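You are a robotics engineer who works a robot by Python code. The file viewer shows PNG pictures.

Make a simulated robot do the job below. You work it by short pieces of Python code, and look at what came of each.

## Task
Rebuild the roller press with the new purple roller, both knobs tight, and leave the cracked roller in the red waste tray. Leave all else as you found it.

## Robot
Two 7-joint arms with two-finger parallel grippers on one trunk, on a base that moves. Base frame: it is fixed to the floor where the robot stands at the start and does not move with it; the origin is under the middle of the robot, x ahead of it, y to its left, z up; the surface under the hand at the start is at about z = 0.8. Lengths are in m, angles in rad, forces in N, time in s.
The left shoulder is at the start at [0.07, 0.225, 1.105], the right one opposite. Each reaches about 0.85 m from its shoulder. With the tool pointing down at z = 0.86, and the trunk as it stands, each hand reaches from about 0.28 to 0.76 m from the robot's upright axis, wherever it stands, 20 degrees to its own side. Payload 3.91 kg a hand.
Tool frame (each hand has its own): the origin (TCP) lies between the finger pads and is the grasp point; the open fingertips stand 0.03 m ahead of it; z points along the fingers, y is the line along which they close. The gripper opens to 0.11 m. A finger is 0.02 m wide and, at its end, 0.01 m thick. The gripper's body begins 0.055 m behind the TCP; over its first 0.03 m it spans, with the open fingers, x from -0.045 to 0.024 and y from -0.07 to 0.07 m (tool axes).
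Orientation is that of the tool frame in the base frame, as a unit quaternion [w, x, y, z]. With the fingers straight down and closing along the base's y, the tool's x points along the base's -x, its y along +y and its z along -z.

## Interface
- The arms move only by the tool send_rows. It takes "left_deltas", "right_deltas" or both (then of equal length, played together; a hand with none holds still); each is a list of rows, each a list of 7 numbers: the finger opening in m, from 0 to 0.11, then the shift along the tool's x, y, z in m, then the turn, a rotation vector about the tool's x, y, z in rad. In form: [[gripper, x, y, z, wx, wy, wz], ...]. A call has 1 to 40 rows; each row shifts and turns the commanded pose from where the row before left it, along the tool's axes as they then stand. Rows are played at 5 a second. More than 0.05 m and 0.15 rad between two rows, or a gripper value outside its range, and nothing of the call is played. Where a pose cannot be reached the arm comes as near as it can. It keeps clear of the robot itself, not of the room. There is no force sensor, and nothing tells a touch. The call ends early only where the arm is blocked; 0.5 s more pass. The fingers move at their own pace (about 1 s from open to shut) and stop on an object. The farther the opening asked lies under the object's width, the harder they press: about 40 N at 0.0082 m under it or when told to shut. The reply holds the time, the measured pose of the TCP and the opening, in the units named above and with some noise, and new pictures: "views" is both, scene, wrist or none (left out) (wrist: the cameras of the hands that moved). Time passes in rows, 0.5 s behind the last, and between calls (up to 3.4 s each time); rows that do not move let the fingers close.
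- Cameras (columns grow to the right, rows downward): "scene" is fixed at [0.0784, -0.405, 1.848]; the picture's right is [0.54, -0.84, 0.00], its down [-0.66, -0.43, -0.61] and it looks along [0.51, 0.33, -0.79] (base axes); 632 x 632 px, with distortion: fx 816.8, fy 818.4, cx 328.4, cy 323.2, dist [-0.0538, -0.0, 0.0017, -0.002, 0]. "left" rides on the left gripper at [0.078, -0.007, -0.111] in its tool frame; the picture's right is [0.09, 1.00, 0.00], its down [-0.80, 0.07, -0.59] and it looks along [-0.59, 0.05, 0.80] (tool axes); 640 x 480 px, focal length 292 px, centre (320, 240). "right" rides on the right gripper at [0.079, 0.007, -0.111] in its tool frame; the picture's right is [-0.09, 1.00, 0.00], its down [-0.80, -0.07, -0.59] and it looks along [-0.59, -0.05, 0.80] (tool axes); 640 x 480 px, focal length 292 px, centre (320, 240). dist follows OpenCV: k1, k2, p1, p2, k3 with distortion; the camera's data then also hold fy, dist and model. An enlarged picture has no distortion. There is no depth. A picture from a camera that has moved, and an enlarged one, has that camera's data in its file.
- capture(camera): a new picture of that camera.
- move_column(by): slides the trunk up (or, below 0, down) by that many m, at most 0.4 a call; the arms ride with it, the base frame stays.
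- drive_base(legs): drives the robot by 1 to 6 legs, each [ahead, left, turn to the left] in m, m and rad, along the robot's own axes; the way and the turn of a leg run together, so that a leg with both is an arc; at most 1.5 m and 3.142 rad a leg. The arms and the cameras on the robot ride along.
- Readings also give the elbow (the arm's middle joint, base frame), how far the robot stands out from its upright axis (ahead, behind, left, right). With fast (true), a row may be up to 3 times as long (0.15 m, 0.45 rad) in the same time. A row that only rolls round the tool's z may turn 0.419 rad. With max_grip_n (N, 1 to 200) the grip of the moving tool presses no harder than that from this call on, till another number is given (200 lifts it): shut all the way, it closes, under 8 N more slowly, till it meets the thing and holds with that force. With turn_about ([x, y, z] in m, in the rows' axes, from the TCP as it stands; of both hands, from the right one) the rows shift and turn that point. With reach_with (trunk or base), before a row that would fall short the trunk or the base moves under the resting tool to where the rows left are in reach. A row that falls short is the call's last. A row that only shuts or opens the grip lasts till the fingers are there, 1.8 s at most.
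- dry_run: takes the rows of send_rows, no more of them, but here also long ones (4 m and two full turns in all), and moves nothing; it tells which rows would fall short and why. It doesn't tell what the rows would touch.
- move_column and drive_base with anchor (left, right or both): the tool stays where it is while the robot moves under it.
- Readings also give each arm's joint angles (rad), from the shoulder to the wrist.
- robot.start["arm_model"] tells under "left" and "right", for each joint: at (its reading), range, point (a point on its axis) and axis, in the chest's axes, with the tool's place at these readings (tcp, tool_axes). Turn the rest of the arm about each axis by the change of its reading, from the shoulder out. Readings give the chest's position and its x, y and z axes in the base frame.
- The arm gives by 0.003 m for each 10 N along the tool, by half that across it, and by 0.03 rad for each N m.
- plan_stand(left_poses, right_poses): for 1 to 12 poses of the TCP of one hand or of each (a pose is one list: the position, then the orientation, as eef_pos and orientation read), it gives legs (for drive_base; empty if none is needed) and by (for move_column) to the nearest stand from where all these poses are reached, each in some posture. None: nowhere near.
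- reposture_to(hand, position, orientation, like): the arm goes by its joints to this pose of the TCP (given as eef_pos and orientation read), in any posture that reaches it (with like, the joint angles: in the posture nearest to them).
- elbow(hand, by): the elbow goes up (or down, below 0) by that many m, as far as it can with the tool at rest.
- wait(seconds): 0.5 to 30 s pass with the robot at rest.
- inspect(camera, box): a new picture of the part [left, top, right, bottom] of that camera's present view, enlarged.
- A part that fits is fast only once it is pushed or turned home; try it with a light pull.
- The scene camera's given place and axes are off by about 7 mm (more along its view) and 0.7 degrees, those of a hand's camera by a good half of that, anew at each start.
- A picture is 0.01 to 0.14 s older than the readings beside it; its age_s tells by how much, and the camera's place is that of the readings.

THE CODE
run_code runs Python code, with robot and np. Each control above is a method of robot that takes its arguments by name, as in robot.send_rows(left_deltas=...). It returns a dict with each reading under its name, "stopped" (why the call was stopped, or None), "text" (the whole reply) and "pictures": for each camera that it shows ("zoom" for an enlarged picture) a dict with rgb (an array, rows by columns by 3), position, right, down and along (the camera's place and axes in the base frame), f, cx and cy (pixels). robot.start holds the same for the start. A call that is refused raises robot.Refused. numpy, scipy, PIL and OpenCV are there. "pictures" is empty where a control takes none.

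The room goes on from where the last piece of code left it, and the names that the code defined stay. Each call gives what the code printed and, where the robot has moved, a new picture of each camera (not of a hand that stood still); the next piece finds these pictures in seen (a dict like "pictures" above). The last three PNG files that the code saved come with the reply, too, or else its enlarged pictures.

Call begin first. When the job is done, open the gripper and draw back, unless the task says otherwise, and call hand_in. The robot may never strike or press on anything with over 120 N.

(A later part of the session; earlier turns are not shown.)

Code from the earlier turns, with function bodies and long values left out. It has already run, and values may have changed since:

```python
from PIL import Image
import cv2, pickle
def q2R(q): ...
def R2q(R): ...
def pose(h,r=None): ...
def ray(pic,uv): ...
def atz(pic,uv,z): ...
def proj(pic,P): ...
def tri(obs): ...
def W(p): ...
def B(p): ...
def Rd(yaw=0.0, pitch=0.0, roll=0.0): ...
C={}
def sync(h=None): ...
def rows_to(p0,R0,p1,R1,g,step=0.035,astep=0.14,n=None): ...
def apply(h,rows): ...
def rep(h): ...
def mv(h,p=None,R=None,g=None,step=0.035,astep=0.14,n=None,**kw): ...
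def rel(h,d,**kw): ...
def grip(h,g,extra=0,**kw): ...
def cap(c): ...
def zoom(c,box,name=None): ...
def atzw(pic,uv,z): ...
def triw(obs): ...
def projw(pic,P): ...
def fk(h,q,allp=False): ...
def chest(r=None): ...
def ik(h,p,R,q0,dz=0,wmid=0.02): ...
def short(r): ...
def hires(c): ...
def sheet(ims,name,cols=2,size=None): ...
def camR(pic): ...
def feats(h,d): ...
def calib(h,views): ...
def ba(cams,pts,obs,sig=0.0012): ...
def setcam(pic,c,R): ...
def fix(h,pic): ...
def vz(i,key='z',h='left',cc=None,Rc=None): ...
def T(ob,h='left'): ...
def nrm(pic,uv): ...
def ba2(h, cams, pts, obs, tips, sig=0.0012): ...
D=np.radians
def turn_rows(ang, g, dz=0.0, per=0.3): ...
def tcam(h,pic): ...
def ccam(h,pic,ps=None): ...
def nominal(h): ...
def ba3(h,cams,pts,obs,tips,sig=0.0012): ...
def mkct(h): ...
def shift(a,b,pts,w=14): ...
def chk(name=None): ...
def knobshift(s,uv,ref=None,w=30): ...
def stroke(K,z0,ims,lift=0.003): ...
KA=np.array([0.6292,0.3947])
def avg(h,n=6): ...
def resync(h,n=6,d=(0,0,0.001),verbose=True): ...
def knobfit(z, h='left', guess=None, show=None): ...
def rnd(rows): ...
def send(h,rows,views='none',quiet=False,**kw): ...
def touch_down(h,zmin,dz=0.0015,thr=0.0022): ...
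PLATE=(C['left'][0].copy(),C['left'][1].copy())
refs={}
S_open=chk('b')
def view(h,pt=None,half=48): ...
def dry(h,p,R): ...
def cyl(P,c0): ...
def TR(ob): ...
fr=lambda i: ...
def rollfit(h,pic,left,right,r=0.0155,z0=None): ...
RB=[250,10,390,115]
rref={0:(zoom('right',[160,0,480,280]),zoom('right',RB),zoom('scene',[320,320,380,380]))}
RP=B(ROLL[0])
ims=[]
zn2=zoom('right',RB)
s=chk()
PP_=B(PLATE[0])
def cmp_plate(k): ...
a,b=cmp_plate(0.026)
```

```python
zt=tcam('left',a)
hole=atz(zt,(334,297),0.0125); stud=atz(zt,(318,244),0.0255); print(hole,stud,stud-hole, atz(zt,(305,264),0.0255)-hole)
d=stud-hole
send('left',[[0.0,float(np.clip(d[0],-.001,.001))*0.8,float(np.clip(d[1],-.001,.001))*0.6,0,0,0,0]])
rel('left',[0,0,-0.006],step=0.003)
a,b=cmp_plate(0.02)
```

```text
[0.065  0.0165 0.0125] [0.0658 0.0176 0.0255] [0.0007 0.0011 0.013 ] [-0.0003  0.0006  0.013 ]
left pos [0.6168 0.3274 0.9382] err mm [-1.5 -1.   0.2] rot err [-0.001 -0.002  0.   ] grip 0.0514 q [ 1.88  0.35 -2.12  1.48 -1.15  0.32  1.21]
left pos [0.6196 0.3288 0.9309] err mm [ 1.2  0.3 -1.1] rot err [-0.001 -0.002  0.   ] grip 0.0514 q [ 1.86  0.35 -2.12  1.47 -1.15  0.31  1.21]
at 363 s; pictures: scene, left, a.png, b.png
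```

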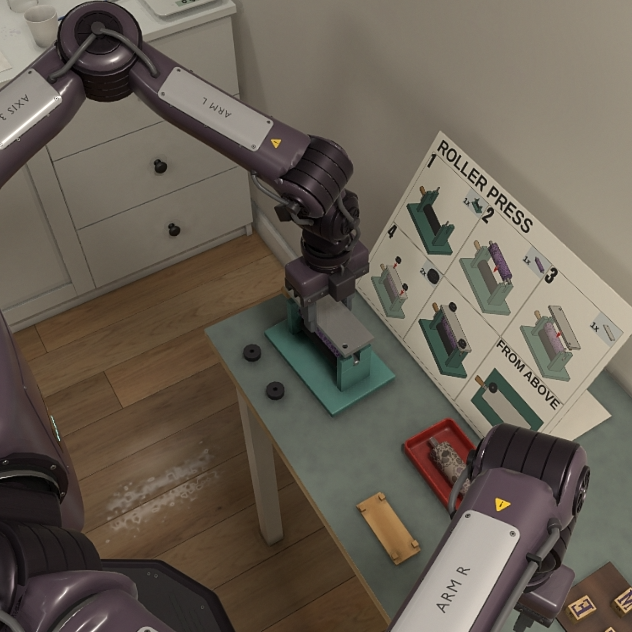

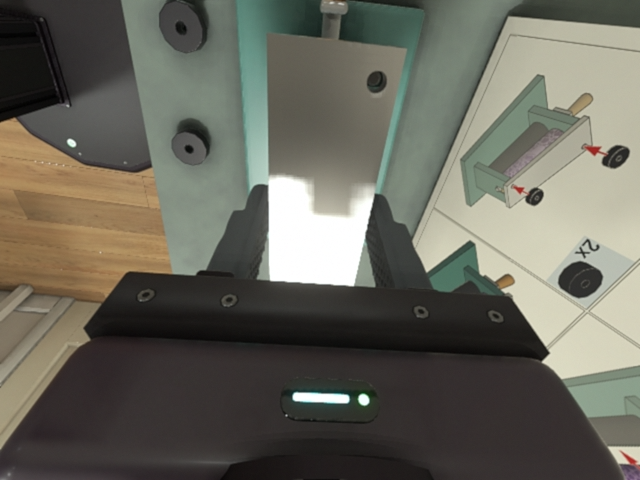

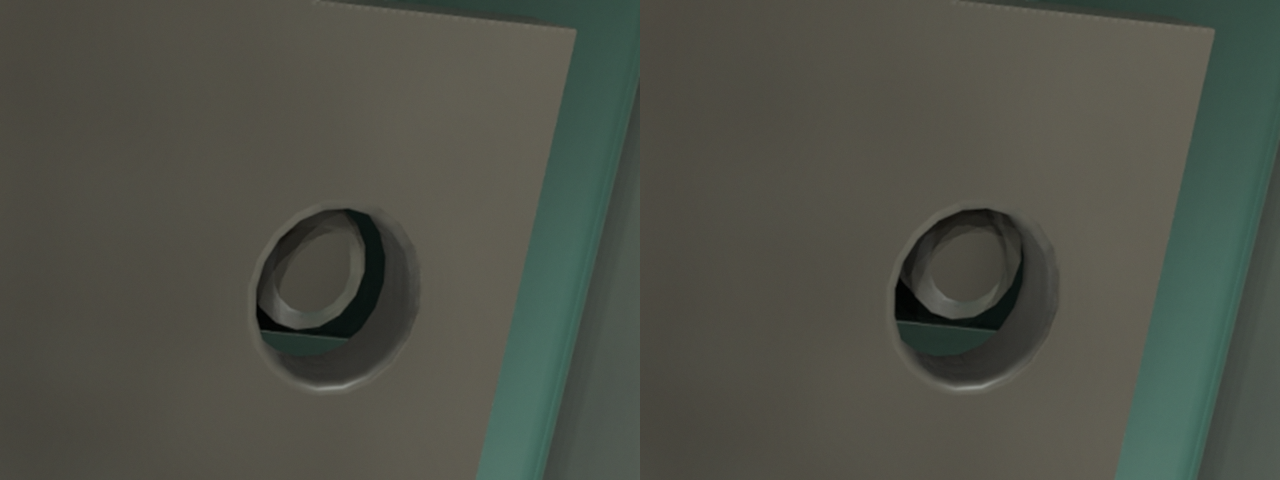

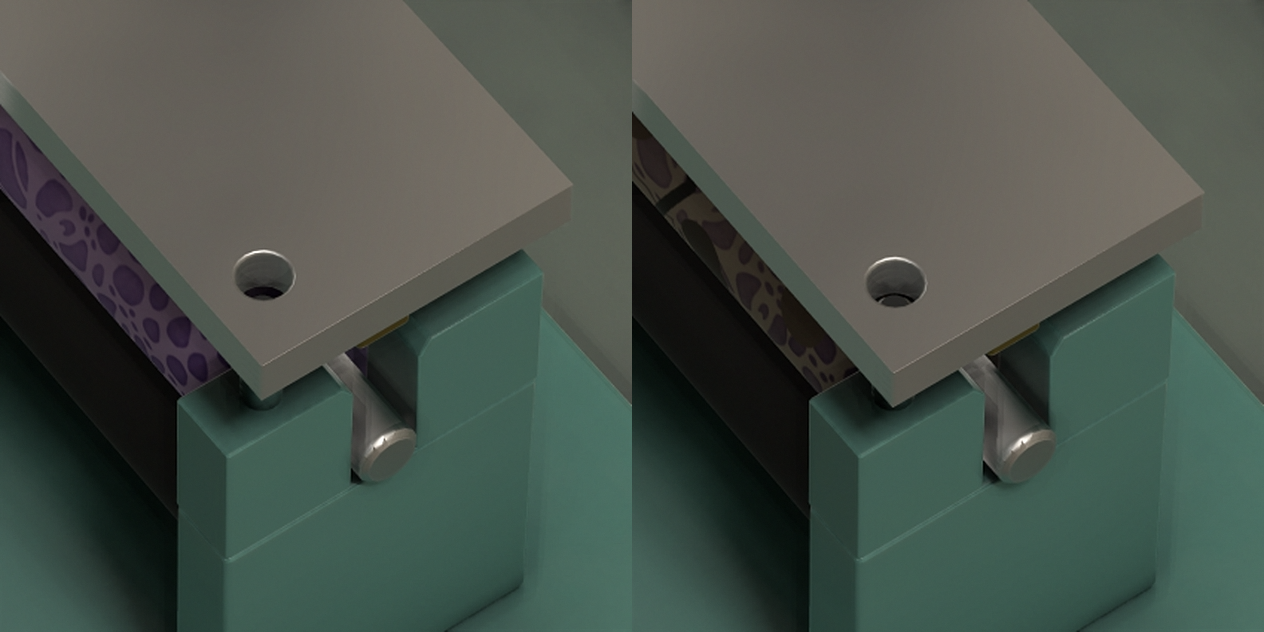

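```python
send('left',[[0.0,-0.0003,-0.0004,0,0,0,0]])
ims=[];im2=[]
for dz in (0.003,0.003,0.004,0.004,0.003,0.003):
    rel('left',[0,0,-dz],step=0.002)
    ims.append(zoom('scene',[320,320,380,380])); im2.append(zoom('left',[335,45,415,105]))
    if B(pose('left')[0]-C['left'][0])[2]>0.0028: print('hangs'); break
sheet(ims,'a',3); sheet(im2,'b',3); chk()
```

```text
left pos [0.6193 0.3285 0.931 ] err mm [ 1.3  0.4 -1. ] rot err [-0.001 -0.002  0.   ] grip 0.0514 q [ 1.86  0.35 -2.12  1.47 -1.15  0.31  1.21]
left pos [0.6174 0.3272 0.9292] err mm [-0.6 -0.9  0.2] rot err [-0.001 -0.002  0.006] grip 0.0514 q [ 1.86  0.35 -2.12  1.47 -1.14  0.31  1.21]
left pos [0.6167 0.3265 0.926 ] err mm [-1.2 -1.6 -0. ] rot err [-0.    -0.005  0.006] grip 0.0514 q [ 1.85  0.35 -2.12  1.47 -1.14  0.3   1.22]
left pos [0.6168 0.328  0.9208] err mm [-1.1 -0.1 -1.2] rot err [-0.001 -0.002  0.001] grip 0.0514 q [ 1.84  0.34 -2.12  1.47 -1.13  0.3   1.21]
left pos [0.6172 0.3263 0.9218] err mm [-0.8 -1.8  3.8] rot err [-0.003 -0.005  0.001] grip 0.0514 q [ 1.84  0.34 -2.12  1.46 -1.13  0.29  1.21]
hangs
press shift px (0.37mm each) [(1, 0, 0.97), (1, 0, 0.98), (0, 0, 0.99)]
at 366 s; pictures: scene, left, a.png, b.png
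```

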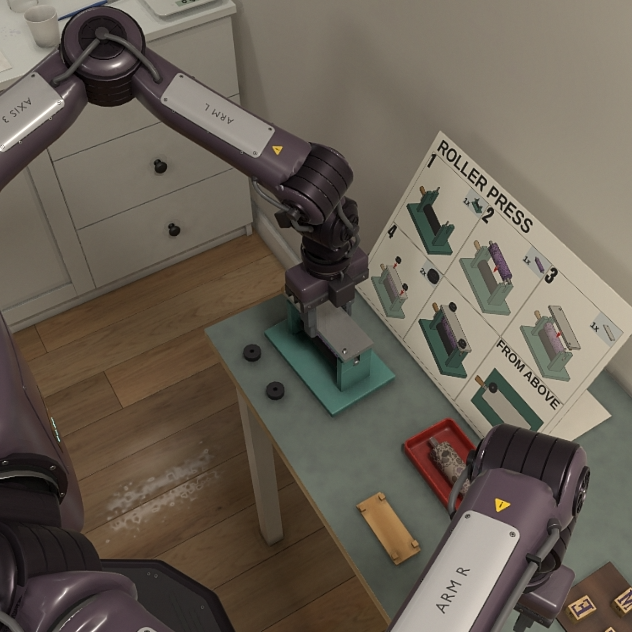

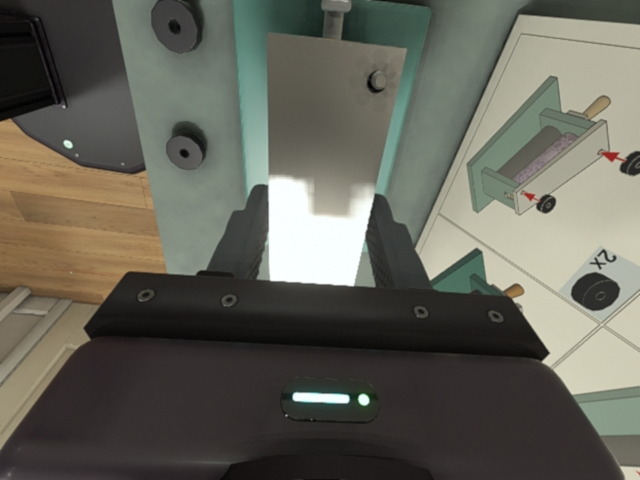

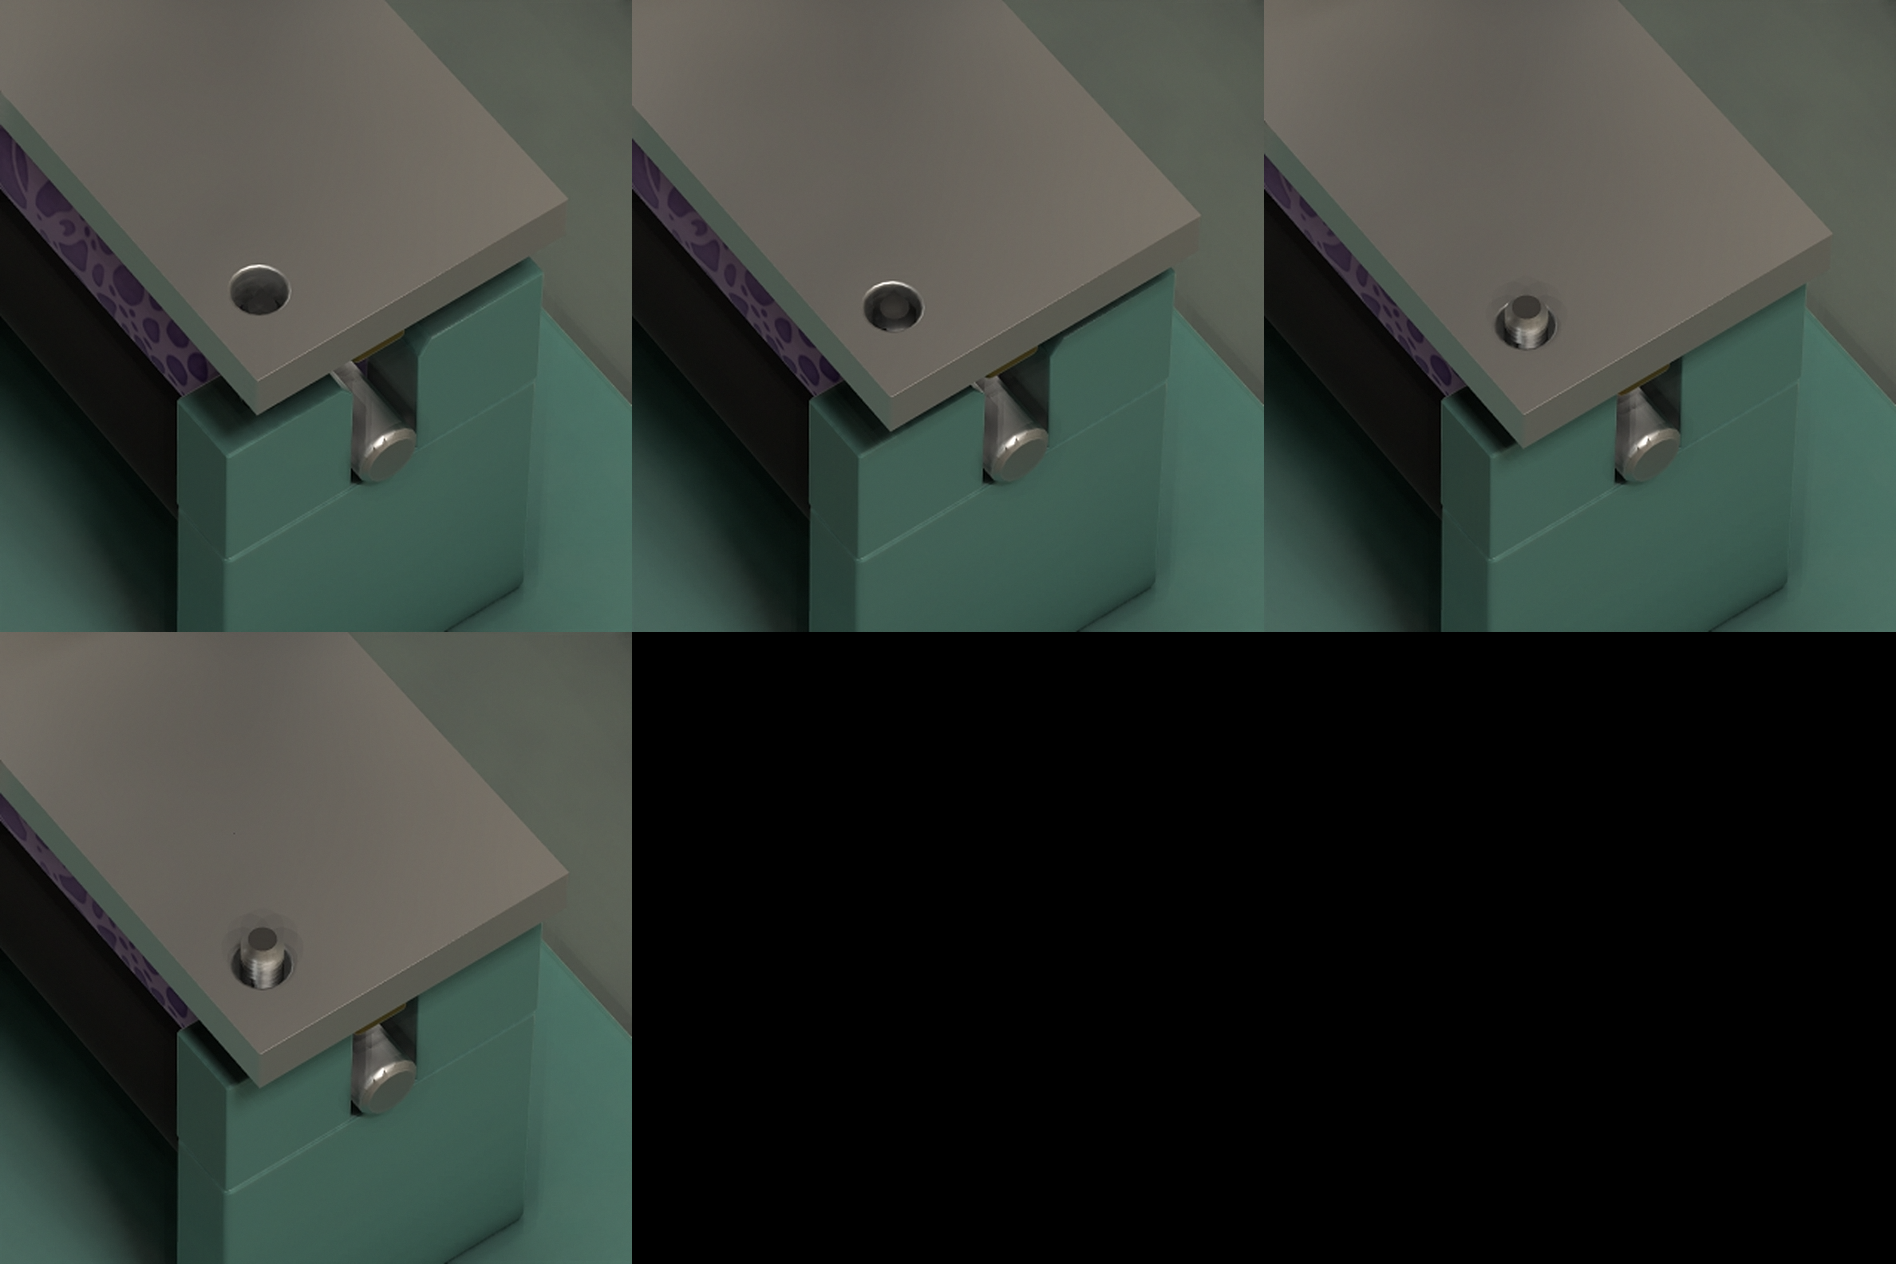

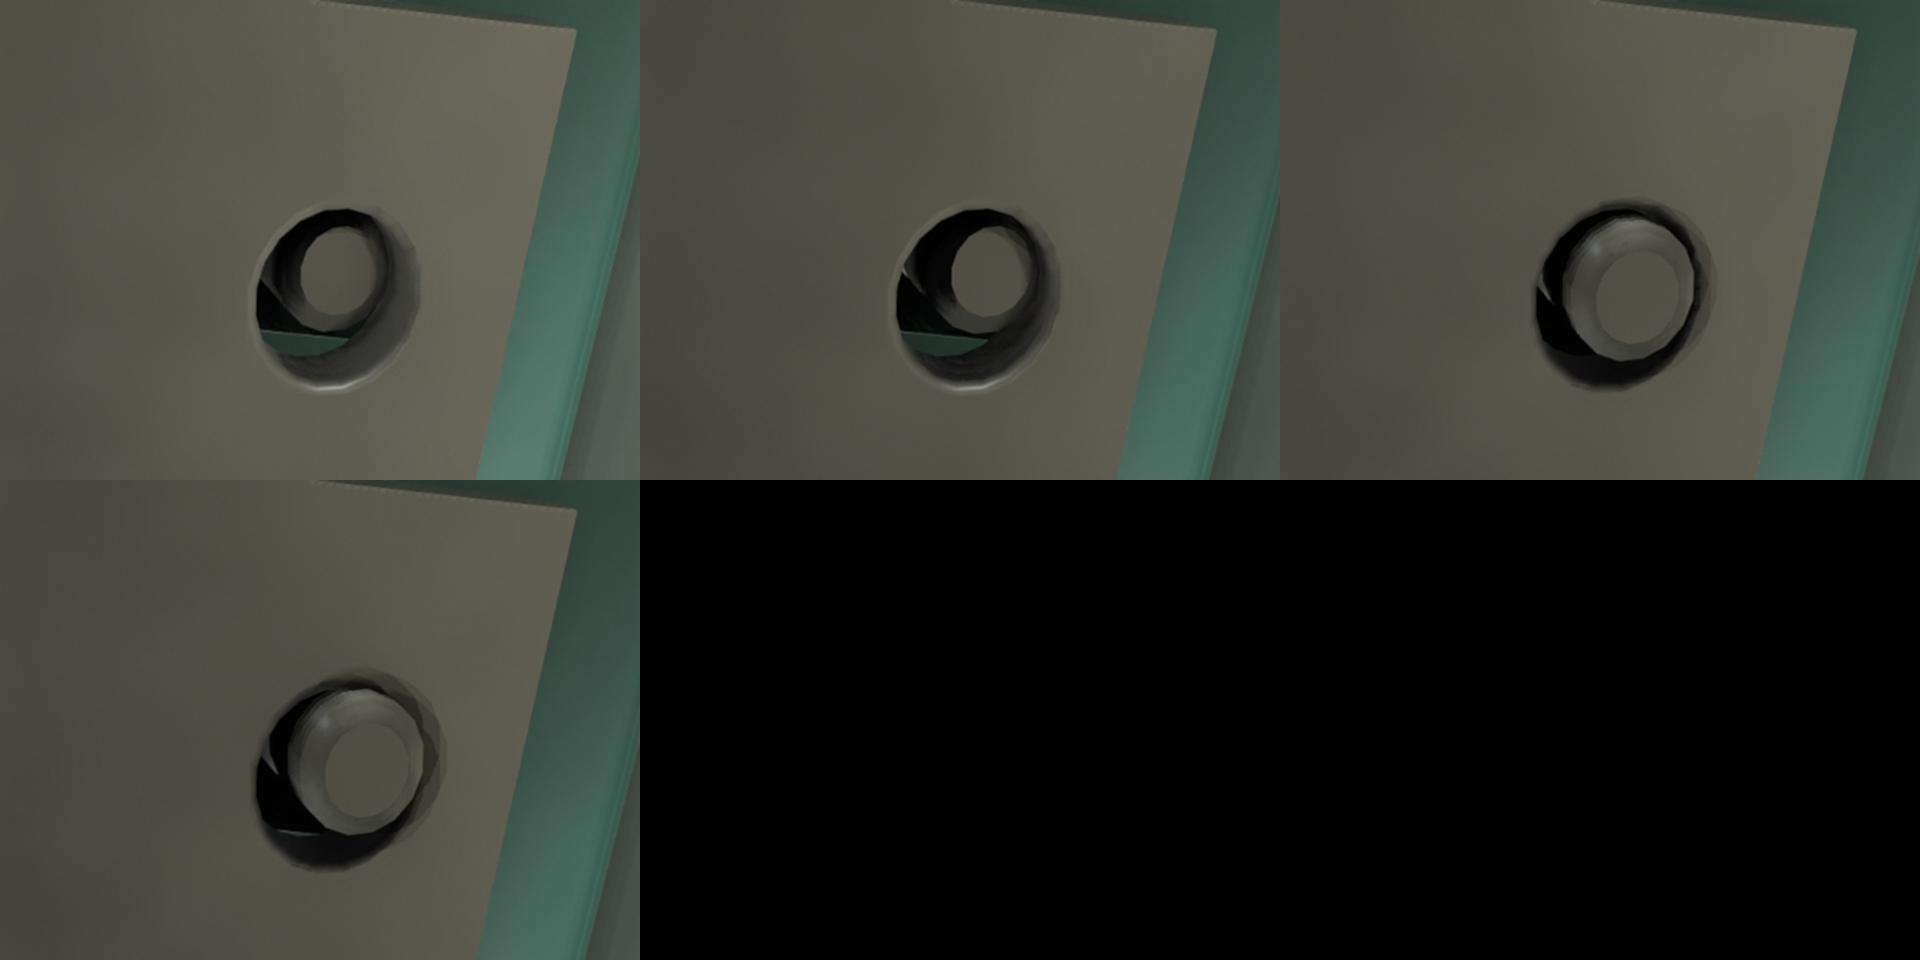

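```python
rel('left',[0,0,0.003],step=0.002)
send('left',[[0.0,0.001,0.0003,0,0,0,0]])
rel('left',[0,0,-0.001])
a,b=cmp_plate(0.008)
```

```text
left pos [0.6186 0.3281 0.9212] err mm [0.6 0.  0.2] rot err [-0.001 -0.002  0.001] grip 0.0514 q [ 1.84  0.34 -2.12  1.46 -1.13  0.3   1.21]
left pos [0.6172 0.3294 0.9197] err mm [-1.   0.3 -1.3] rot err [-0.001 -0.002  0.001] grip 0.0514 q [ 1.84  0.35 -2.12  1.46 -1.13  0.3   1.21]
left pos [0.6175 0.328  0.9195] err mm [-0.7 -1.1 -0.5] rot err [-0.001 -0.002  0.003] grip 0.0514 q [ 1.84  0.35 -2.12  1.47 -1.13  0.29  1.21]
at 368 s; pictures: scene, a.png, b.png
```

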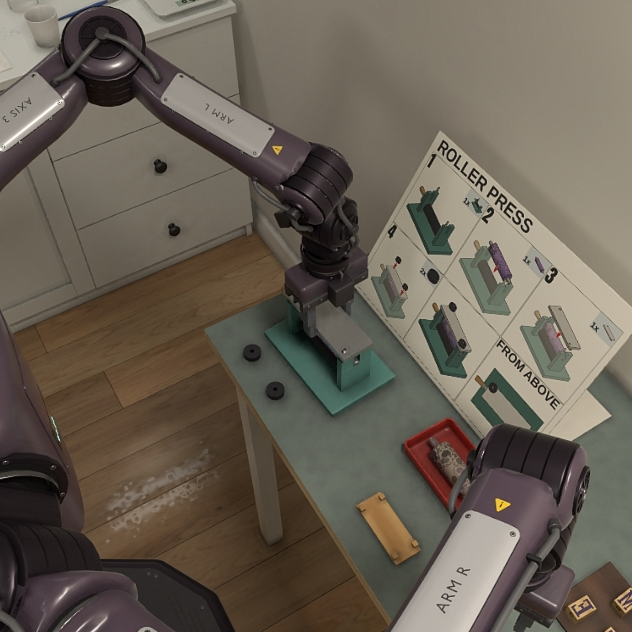

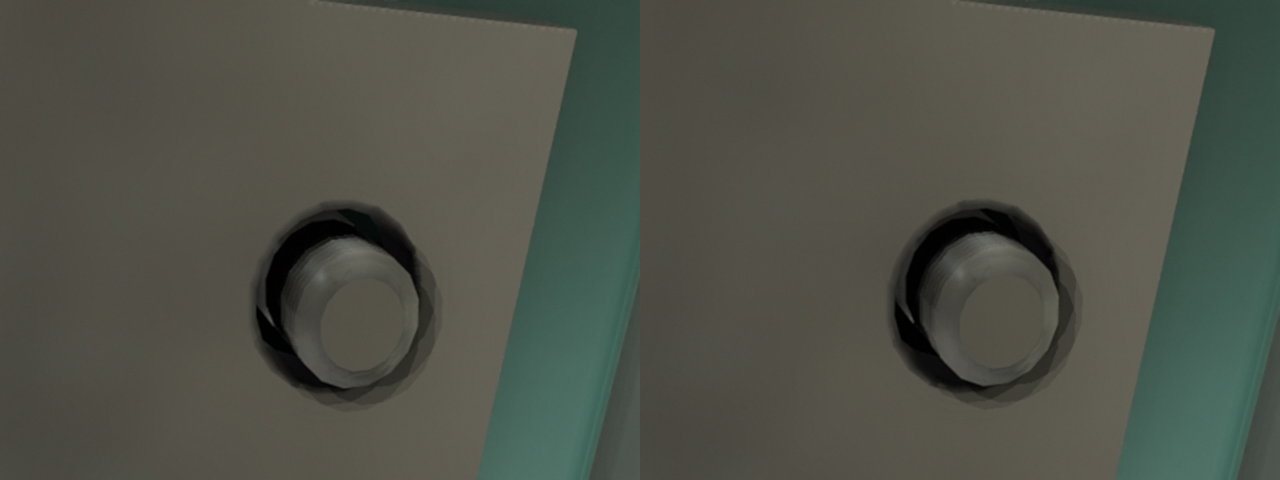

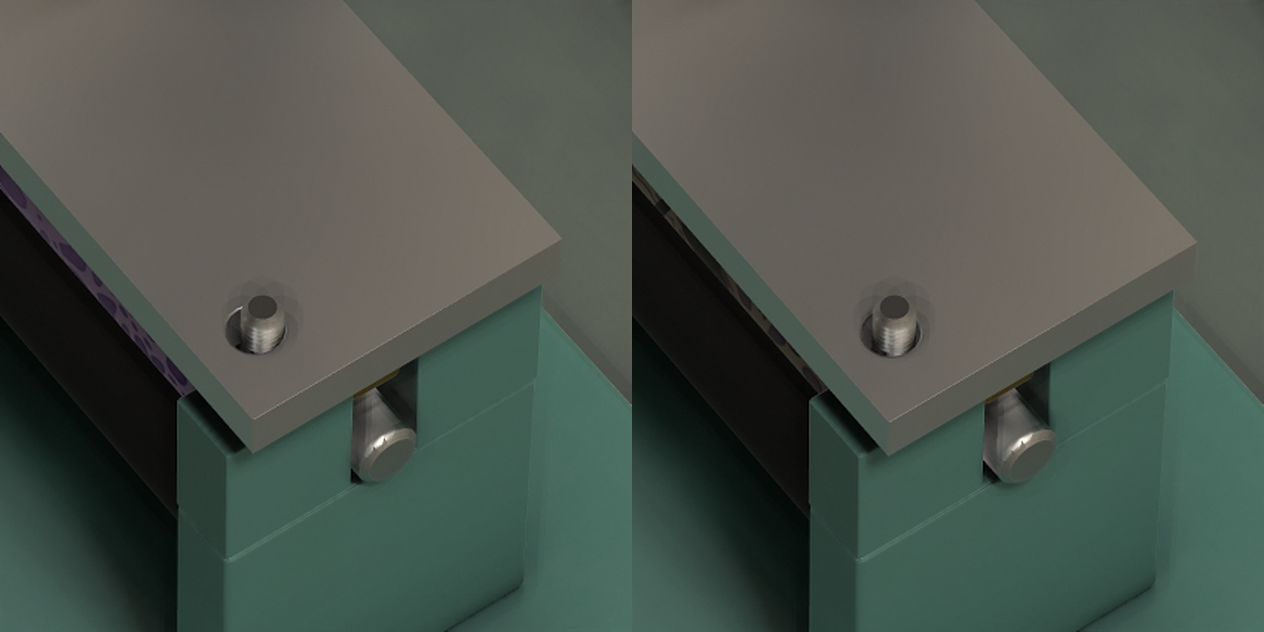

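```python
send('left',[[0.0,-0.0003,0.0001,0,0,0,0]])
ims=[];im2=[]
for dz in (0.002,0.002,0.002,0.002,0.0015):
    rel('left',[0,0,-dz],step=0.002)
    ims.append(zoom('scene',[320,320,380,380])); im2.append(zoom('left',[335,45,415,105]))
    if B(pose('left')[0]-C['left'][0])[2]>0.0028: print('hangs'); break
sheet(ims,'a',3); sheet(im2,'b',3); chk()
```

```text
left pos [0.617  0.3273 0.9202] err mm [-1.3 -1.5  0.2] rot err [-0.001 -0.002  0.001] grip 0.0514 q [ 1.84  0.34 -2.12  1.46 -1.13  0.29  1.21]
left pos [0.6182 0.3292 0.9179] err mm [-0.1  0.4 -0.1] rot err [-0.004 -0.003  0.003] grip 0.0514 q [ 1.84  0.35 -2.12  1.46 -1.13  0.29  1.21]
left pos [0.6179 0.3281 0.9156] err mm [-0.4 -0.7 -0.4] rot err [-0.002 -0.004  0.001] grip 0.0514 q [ 1.83  0.34 -2.12  1.46 -1.13  0.29  1.21]
left pos [0.6181 0.3284 0.913 ] err mm [-0.2 -0.4 -1. ] rot err [-0.002 -0.004  0.001] grip 0.0514 q [ 1.83  0.34 -2.13  1.46 -1.13  0.28  1.21]
left pos [0.6169 0.3288 0.9126] err mm [-1.4  0.   0.6] rot err [-0.003 -0.001  0.003] grip 0.0514 q [ 1.82  0.34 -2.13  1.46 -1.13  0.28  1.21]
left pos [0.617  0.3287 0.9125] err mm [-1.3 -0.2  2. ] rot err [-0.002  0.001  0.001] grip 0.0514 q [ 1.82  0.34 -2.13  1.45 -1.13  0.29  1.2 ]
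press shift px (0.37mm each) [(1, 0, 0.97), (1, 0, 0.99), (0, 0, 0.99)]
at 371 s; pictures: scene, left, a.png, b.png
```

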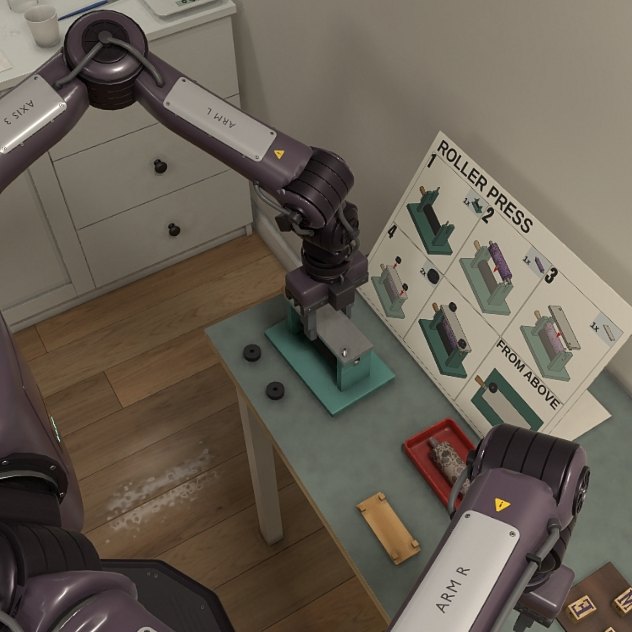

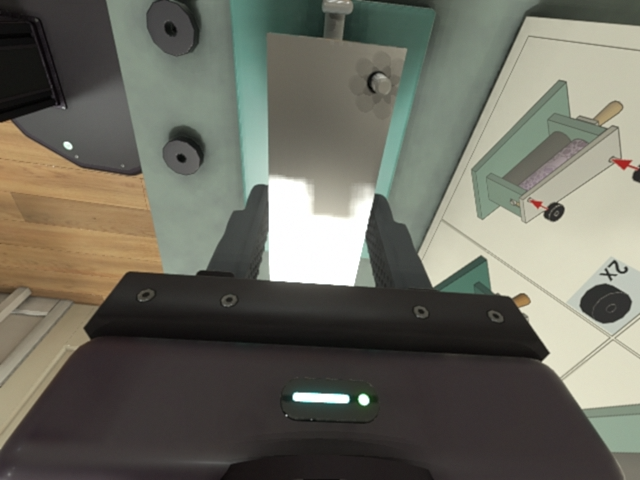

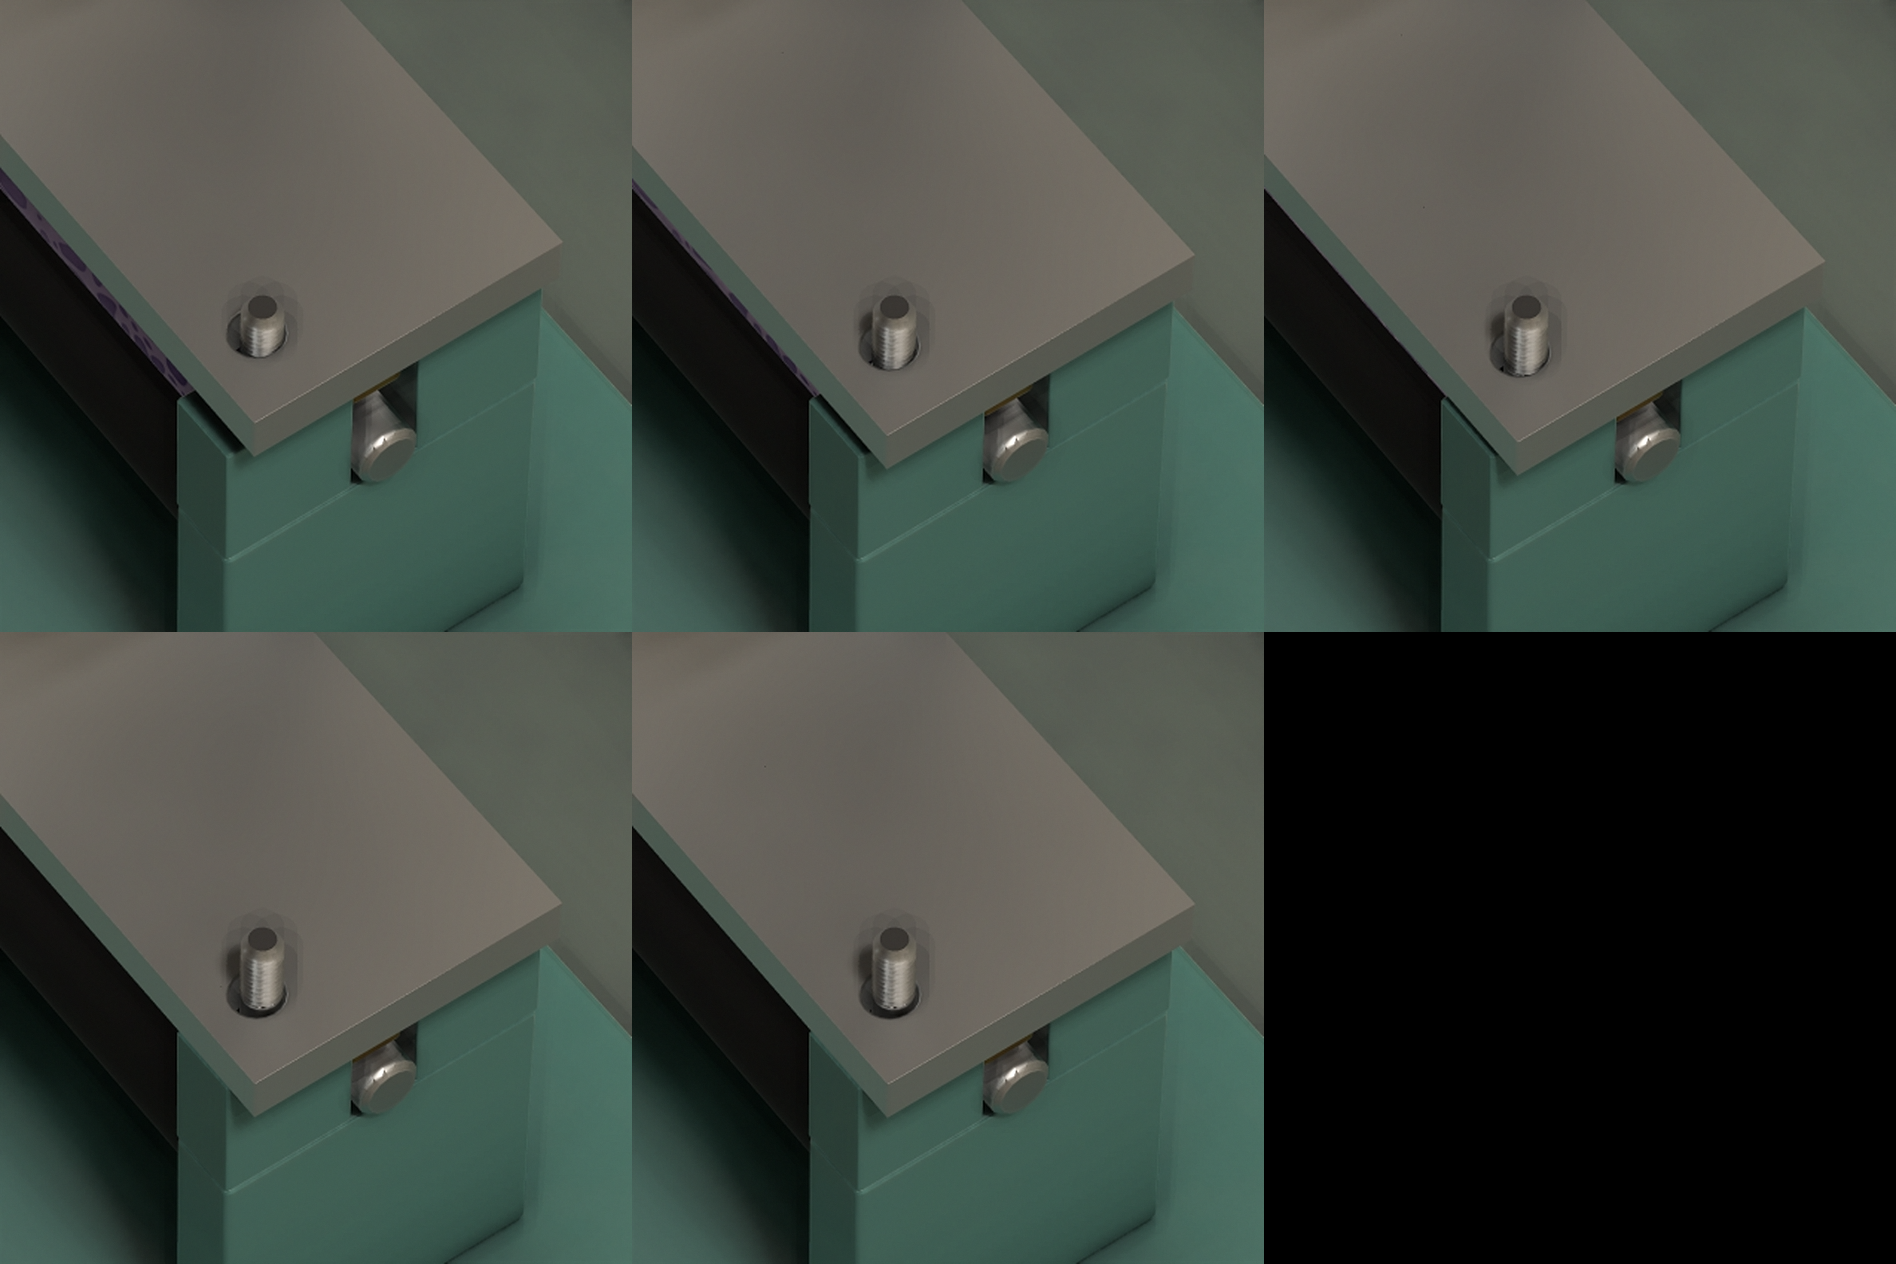

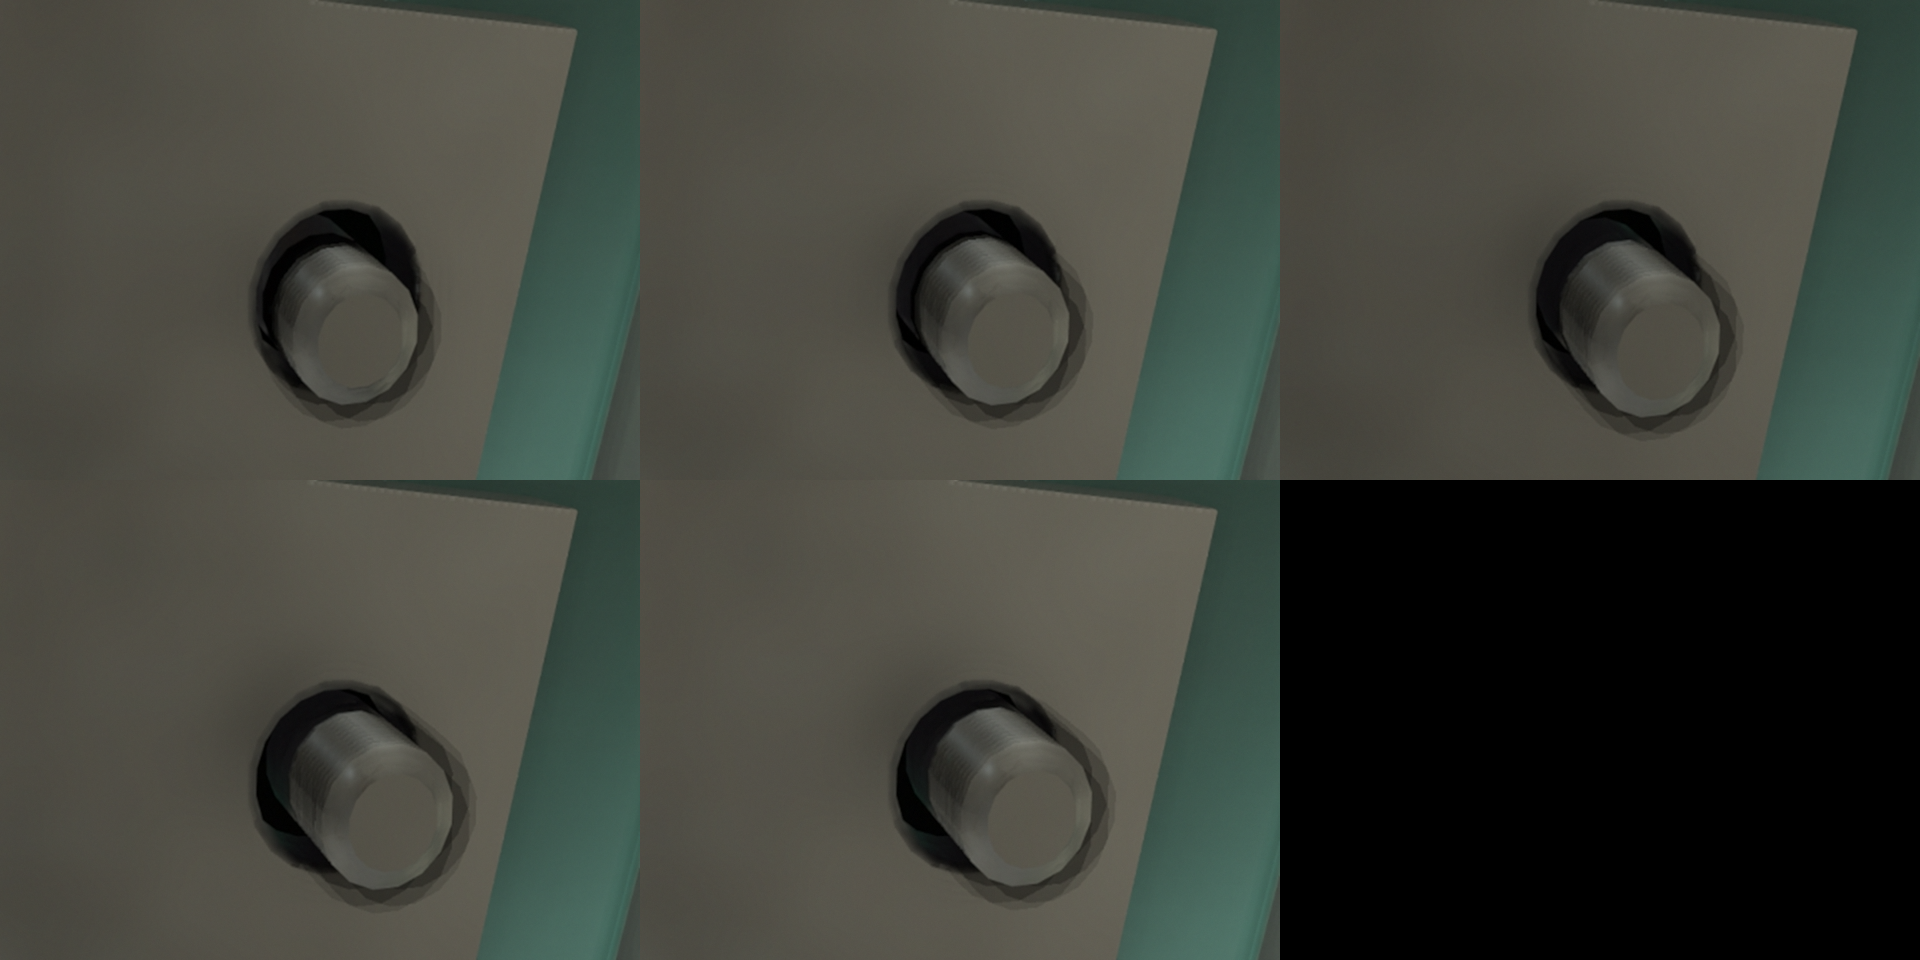

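```python
rel('left',[0,0,0.0017])
send('left',[[0.0,0,0.0006,0,0,0,0]])
rel('left',[0,0,-0.0007])
grip('left',0.075,extra=1)
rel('left',[0,0,0.075],step=0.015)
s=chk('b')
mv('left',[0.516,0.39,0.975],Rd(0),g=0.046)
mv('left',[0.516,0.39,0.86],step=0.025)
mv('left',[0.516,0.39,0.8335],step=0.008)
KZ=[240,160,400,280]
z=zoom('left',KZ,'a')
```

```text
left pos [0.6171 0.3287 0.9125] err mm [-1.2 -0.1  0.3] rot err [-0.003  0.004  0.001] grip 0.0514 q [ 1.82  0.34 -2.13  1.45 -1.13  0.29  1.2 ]
left pos [0.6174 0.3288 0.9126] err mm [-1.5 -0.1  0.4] rot err [-0.002  0.001  0.001] grip 0.0514 q [ 1.82  0.34 -2.13  1.45 -1.13  0.29  1.2 ]
left pos [0.6182 0.3285 0.9124] err mm [-0.6 -0.4  0.9] rot err [-0.    -0.     0.003] grip 0.0514 q [ 1.82  0.34 -2.13  1.45 -1.13  0.29  1.2 ]
left pos [0.6193 0.3297 0.9105] err mm [ 0.4  0.9 -1. ] rot err [0.001 0.002 0.   ] grip 0.0753 q [ 1.82  0.34 -2.13  1.44 -1.13  0.29  1.2 ]
left pos [0.6176 0.3292 0.987 ] err mm [-1.3  0.3  0.5] rot err [-0.001  0.003  0.003] grip 0.0753 q [ 1.96  0.36 -2.08  1.49 -1.23  0.39  1.2 ]
press shift px (0.37mm each) [(0, 0, 0.97), (1, 0, 0.99), (0, 0, 0.99)]
left pos [0.5157 0.3917 0.9756] err mm [-0.3  1.7  0.6] rot err [-0.002 -0.001  0.003] grip 0.0464 q [ 2.    0.73 -2.04  2.   -1.28  0.21  2.79]
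left pos [0.5161 0.3898 0.8602] err mm [ 0.1 -0.3  0.2] rot err [-0.002 -0.001  0.001] grip 0.0464 q [ 1.73  0.67 -2.11  1.87 -1.11 -0.01  2.73]
left pos [0.5169 0.3894 0.8317] err mm [ 0.8 -0.6 -1.8] rot err [-0.    -0.     0.001] grip 0.0464 q [ 1.6   0.68 -2.06  1.81 -1.1  -0.09  2.68]
at 381 s; pictures: scene, left, b.png, a.png
```

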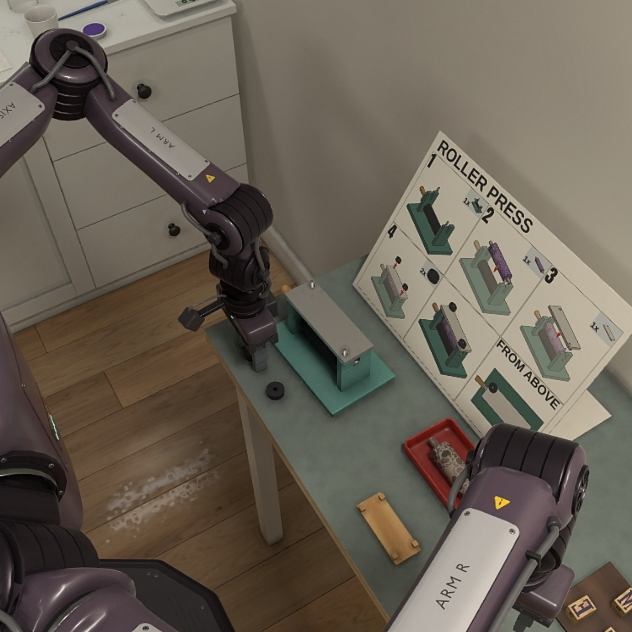

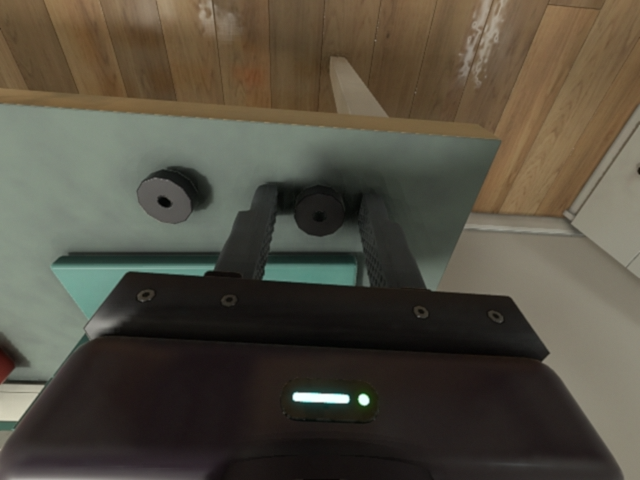

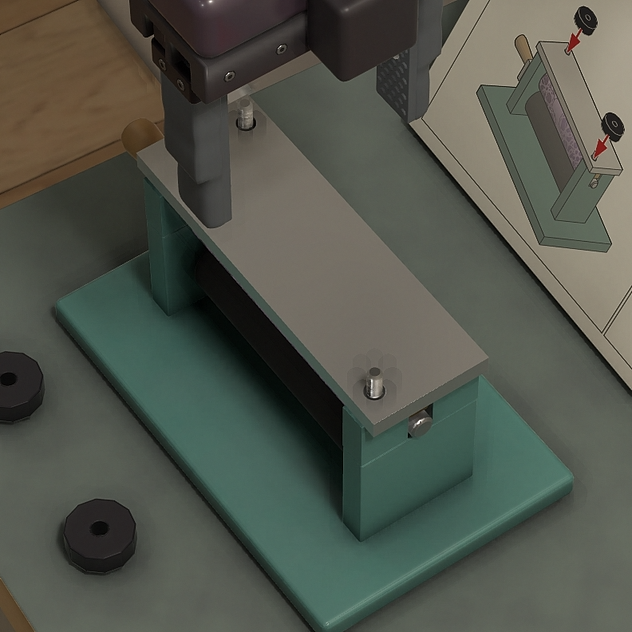

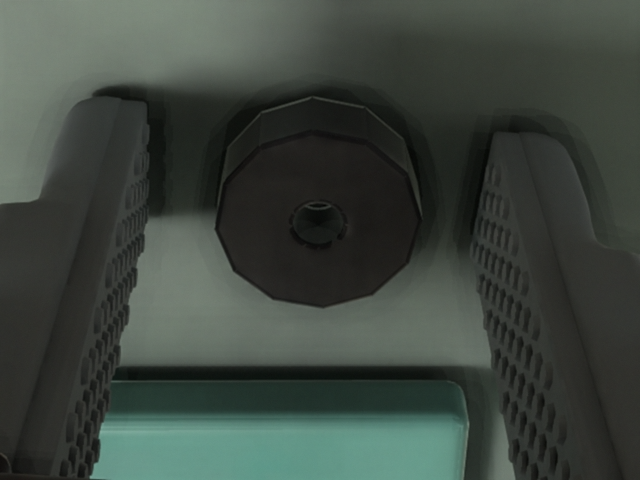

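```python
def knobpose(pic,z0=0.0195,uv0=(316,214),name=None,fixz=False):
    # fits a 12-gon (top face, R=0.01378) to image edges along the lower/side outline and the hole; tool frame
    zt=tcam('left',pic); g=cv2.GaussianBlur(pic['rgb'].astype(np.float32),(0,0),1.0)
    gx=cv2.Sobel(g,cv2.CV_32F,1,0); gy=cv2.Sobel(g,cv2.CV_32F,0,1); mag=np.sqrt((gx**2+gy**2).sum(2)); mag=np.minimum(mag,60)
    from scipy.ndimage import map_coordinates
    from scipy.optimize import minimize
    def poly(x):
        a=x[3]+np.arange(13)*np.pi/6; Vv=np.c_[x[0]+0.01378*np.cos(a),x[1]+0.01378*np.sin(a),np.full(13,x[2])]
        t=np.linspace(0,1,12,endpoint=False)[None,:,None]; return (Vv[:-1,None]*(1-t)+Vv[1:,None]*t).reshape(-1,3)
    def cost(x):
        uv=proj(zt,poly(x)); return -map_coordinates(mag,[uv[:,1]-.5,uv[:,0]-.5],order=1).mean()
    c=atz(zt,uv0,z0); best=[]
    for dx in np.arange(-.002,.0021,.0005):
        for dy in np.arange(-.001,.0011,.0005):
            for a in np.arange(0,np.pi/6,np.pi/36):
                x=[c[0]+dx,c[1]+dy,z0,a]; best.append((cost(x),x))
    best.sort(key=lambda b:b[0]); res=[]
    sc_=np.array([1e-3,1e-3,1e-3,.1])
    for _,x in best[:5]:
        x=np.array(x); s=minimize(lambda d:cost(x+d*sc_*([1,1,0,1] if fixz else 1)),np.zeros(4),method='Nelder-Mead',options={'initial_simplex':np.vstack([np.zeros(4),np.eye(4)*.4])}); res.append((s.fun,x+s.x*sc_*([1,1,0,1] if fixz else 1)))
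    f,x=min(res,key=lambda r:r[0]); x[3]=x[3]%(np.pi/6)
    print('knob tool xyz mm',np.round(x[:3]*1000,2),'vertex angle',round(np.degrees(x[3]),1),'score',round(-f,1))
    if name:
        im=pic['rgb'].copy()
        for u,v in proj(zt,poly(x))[::2]: cv2.circle(im,(int(u),int(v)),1,(0,255,0),-1)
        Image.fromarray(im).save(name+'.png')
    return x
x=knobpose(z,name='a'); x2=knobpose(z,z0=0.019,fixz=True)
```

```text
knob tool xyz mm [-2.23  0.79 19.74] vertex angle 21.8 score 48.5
knob tool xyz mm [-1.14  0.5  19.  ] vertex angle 21.8 score 47.7
at 381 s; pictures: a.png
```

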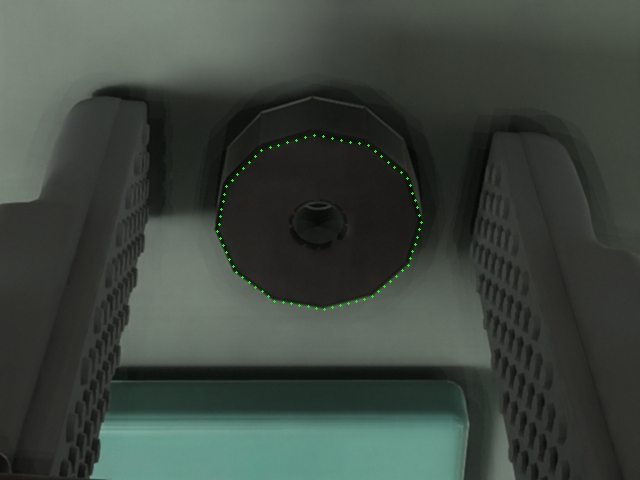

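```python
send('left',[[0.046,-0.0017,0.0004,0,0,0,D(6.8)]])
z=zoom('left',KZ); x=knobpose(z,z0=0.0195,fixz=True)
grip('left',0.0,extra=1,max_grip_n=40)
z=zoom('left',KZ); x=knobpose(z,z0=0.0195,fixz=True,name='a')
rel('left',[0,0,0.03],step=0.01)
mv('left',[0.516,0.39,0.975],step=0.03)
mv('left',[KA[0],KA[1],0.975],Rd(D(10)),step=0.03)
mv('left',[KA[0],KA[1],0.955],step=0.01)
z=zoom('left',KZ,'b'); x=knobpose(z,z0=0.0195,fixz=True)
sA=zoom('scene',[285,255,345,315],'c')
```

```text
left pos [0.5181 0.3904 0.8322] err mm [ 0.4 -0.  -1.3] rot err [-0.    -0.    -0.003] grip 0.0464 q [ 1.61  0.67 -2.07  1.8  -1.1  -0.07  2.55]
knob tool xyz mm [ 1.25 -0.31 19.5 ] vertex angle 14.1 score 47.2
left pos [0.518  0.3901 0.8323] err mm [ 0.2 -0.4 -1.2] rot err [ 0.002  0.002 -0.003] grip 0.027 q [ 1.61  0.66 -2.07  1.8  -1.1  -0.07  2.56]
knob tool xyz mm [ 0.75  0.13 19.5 ] vertex angle 14.4 score 46.6
left pos [0.5174 0.3893 0.863 ] err mm [-0.4 -1.1 -0.5] rot err [ 0.002  0.002 -0.001] grip 0.027 q [ 1.66  0.69 -2.03  1.85 -1.17 -0.04  2.58]
left pos [0.5143 0.3891 0.9745] err mm [-1.7 -0.9 -0.5] rot err [-0.     0.002 -0.001] grip 0.027 q [ 1.98  0.73 -2.02  1.99 -1.3   0.21  2.67]
left pos [0.6297 0.3943 0.9738] err mm [ 0.5 -0.4 -1.1] rot err [ 0.003 -0.003  0.   ] grip 0.027 q [ 1.9   0.52 -2.04  1.47 -1.3   0.31  2.67]
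left pos [0.6293 0.3941 0.9546] err mm [ 0.1 -0.6 -0.4] rot err [ 0.003 -0.003  0.   ] grip 0.027 q [ 1.86  0.51 -2.04  1.46 -1.27  0.28  2.68]
knob tool xyz mm [ 0.6   0.27 19.5 ] vertex angle 15.2 score 42.9
at 389 s; pictures: scene, left, a.png, b.png, c.png
```

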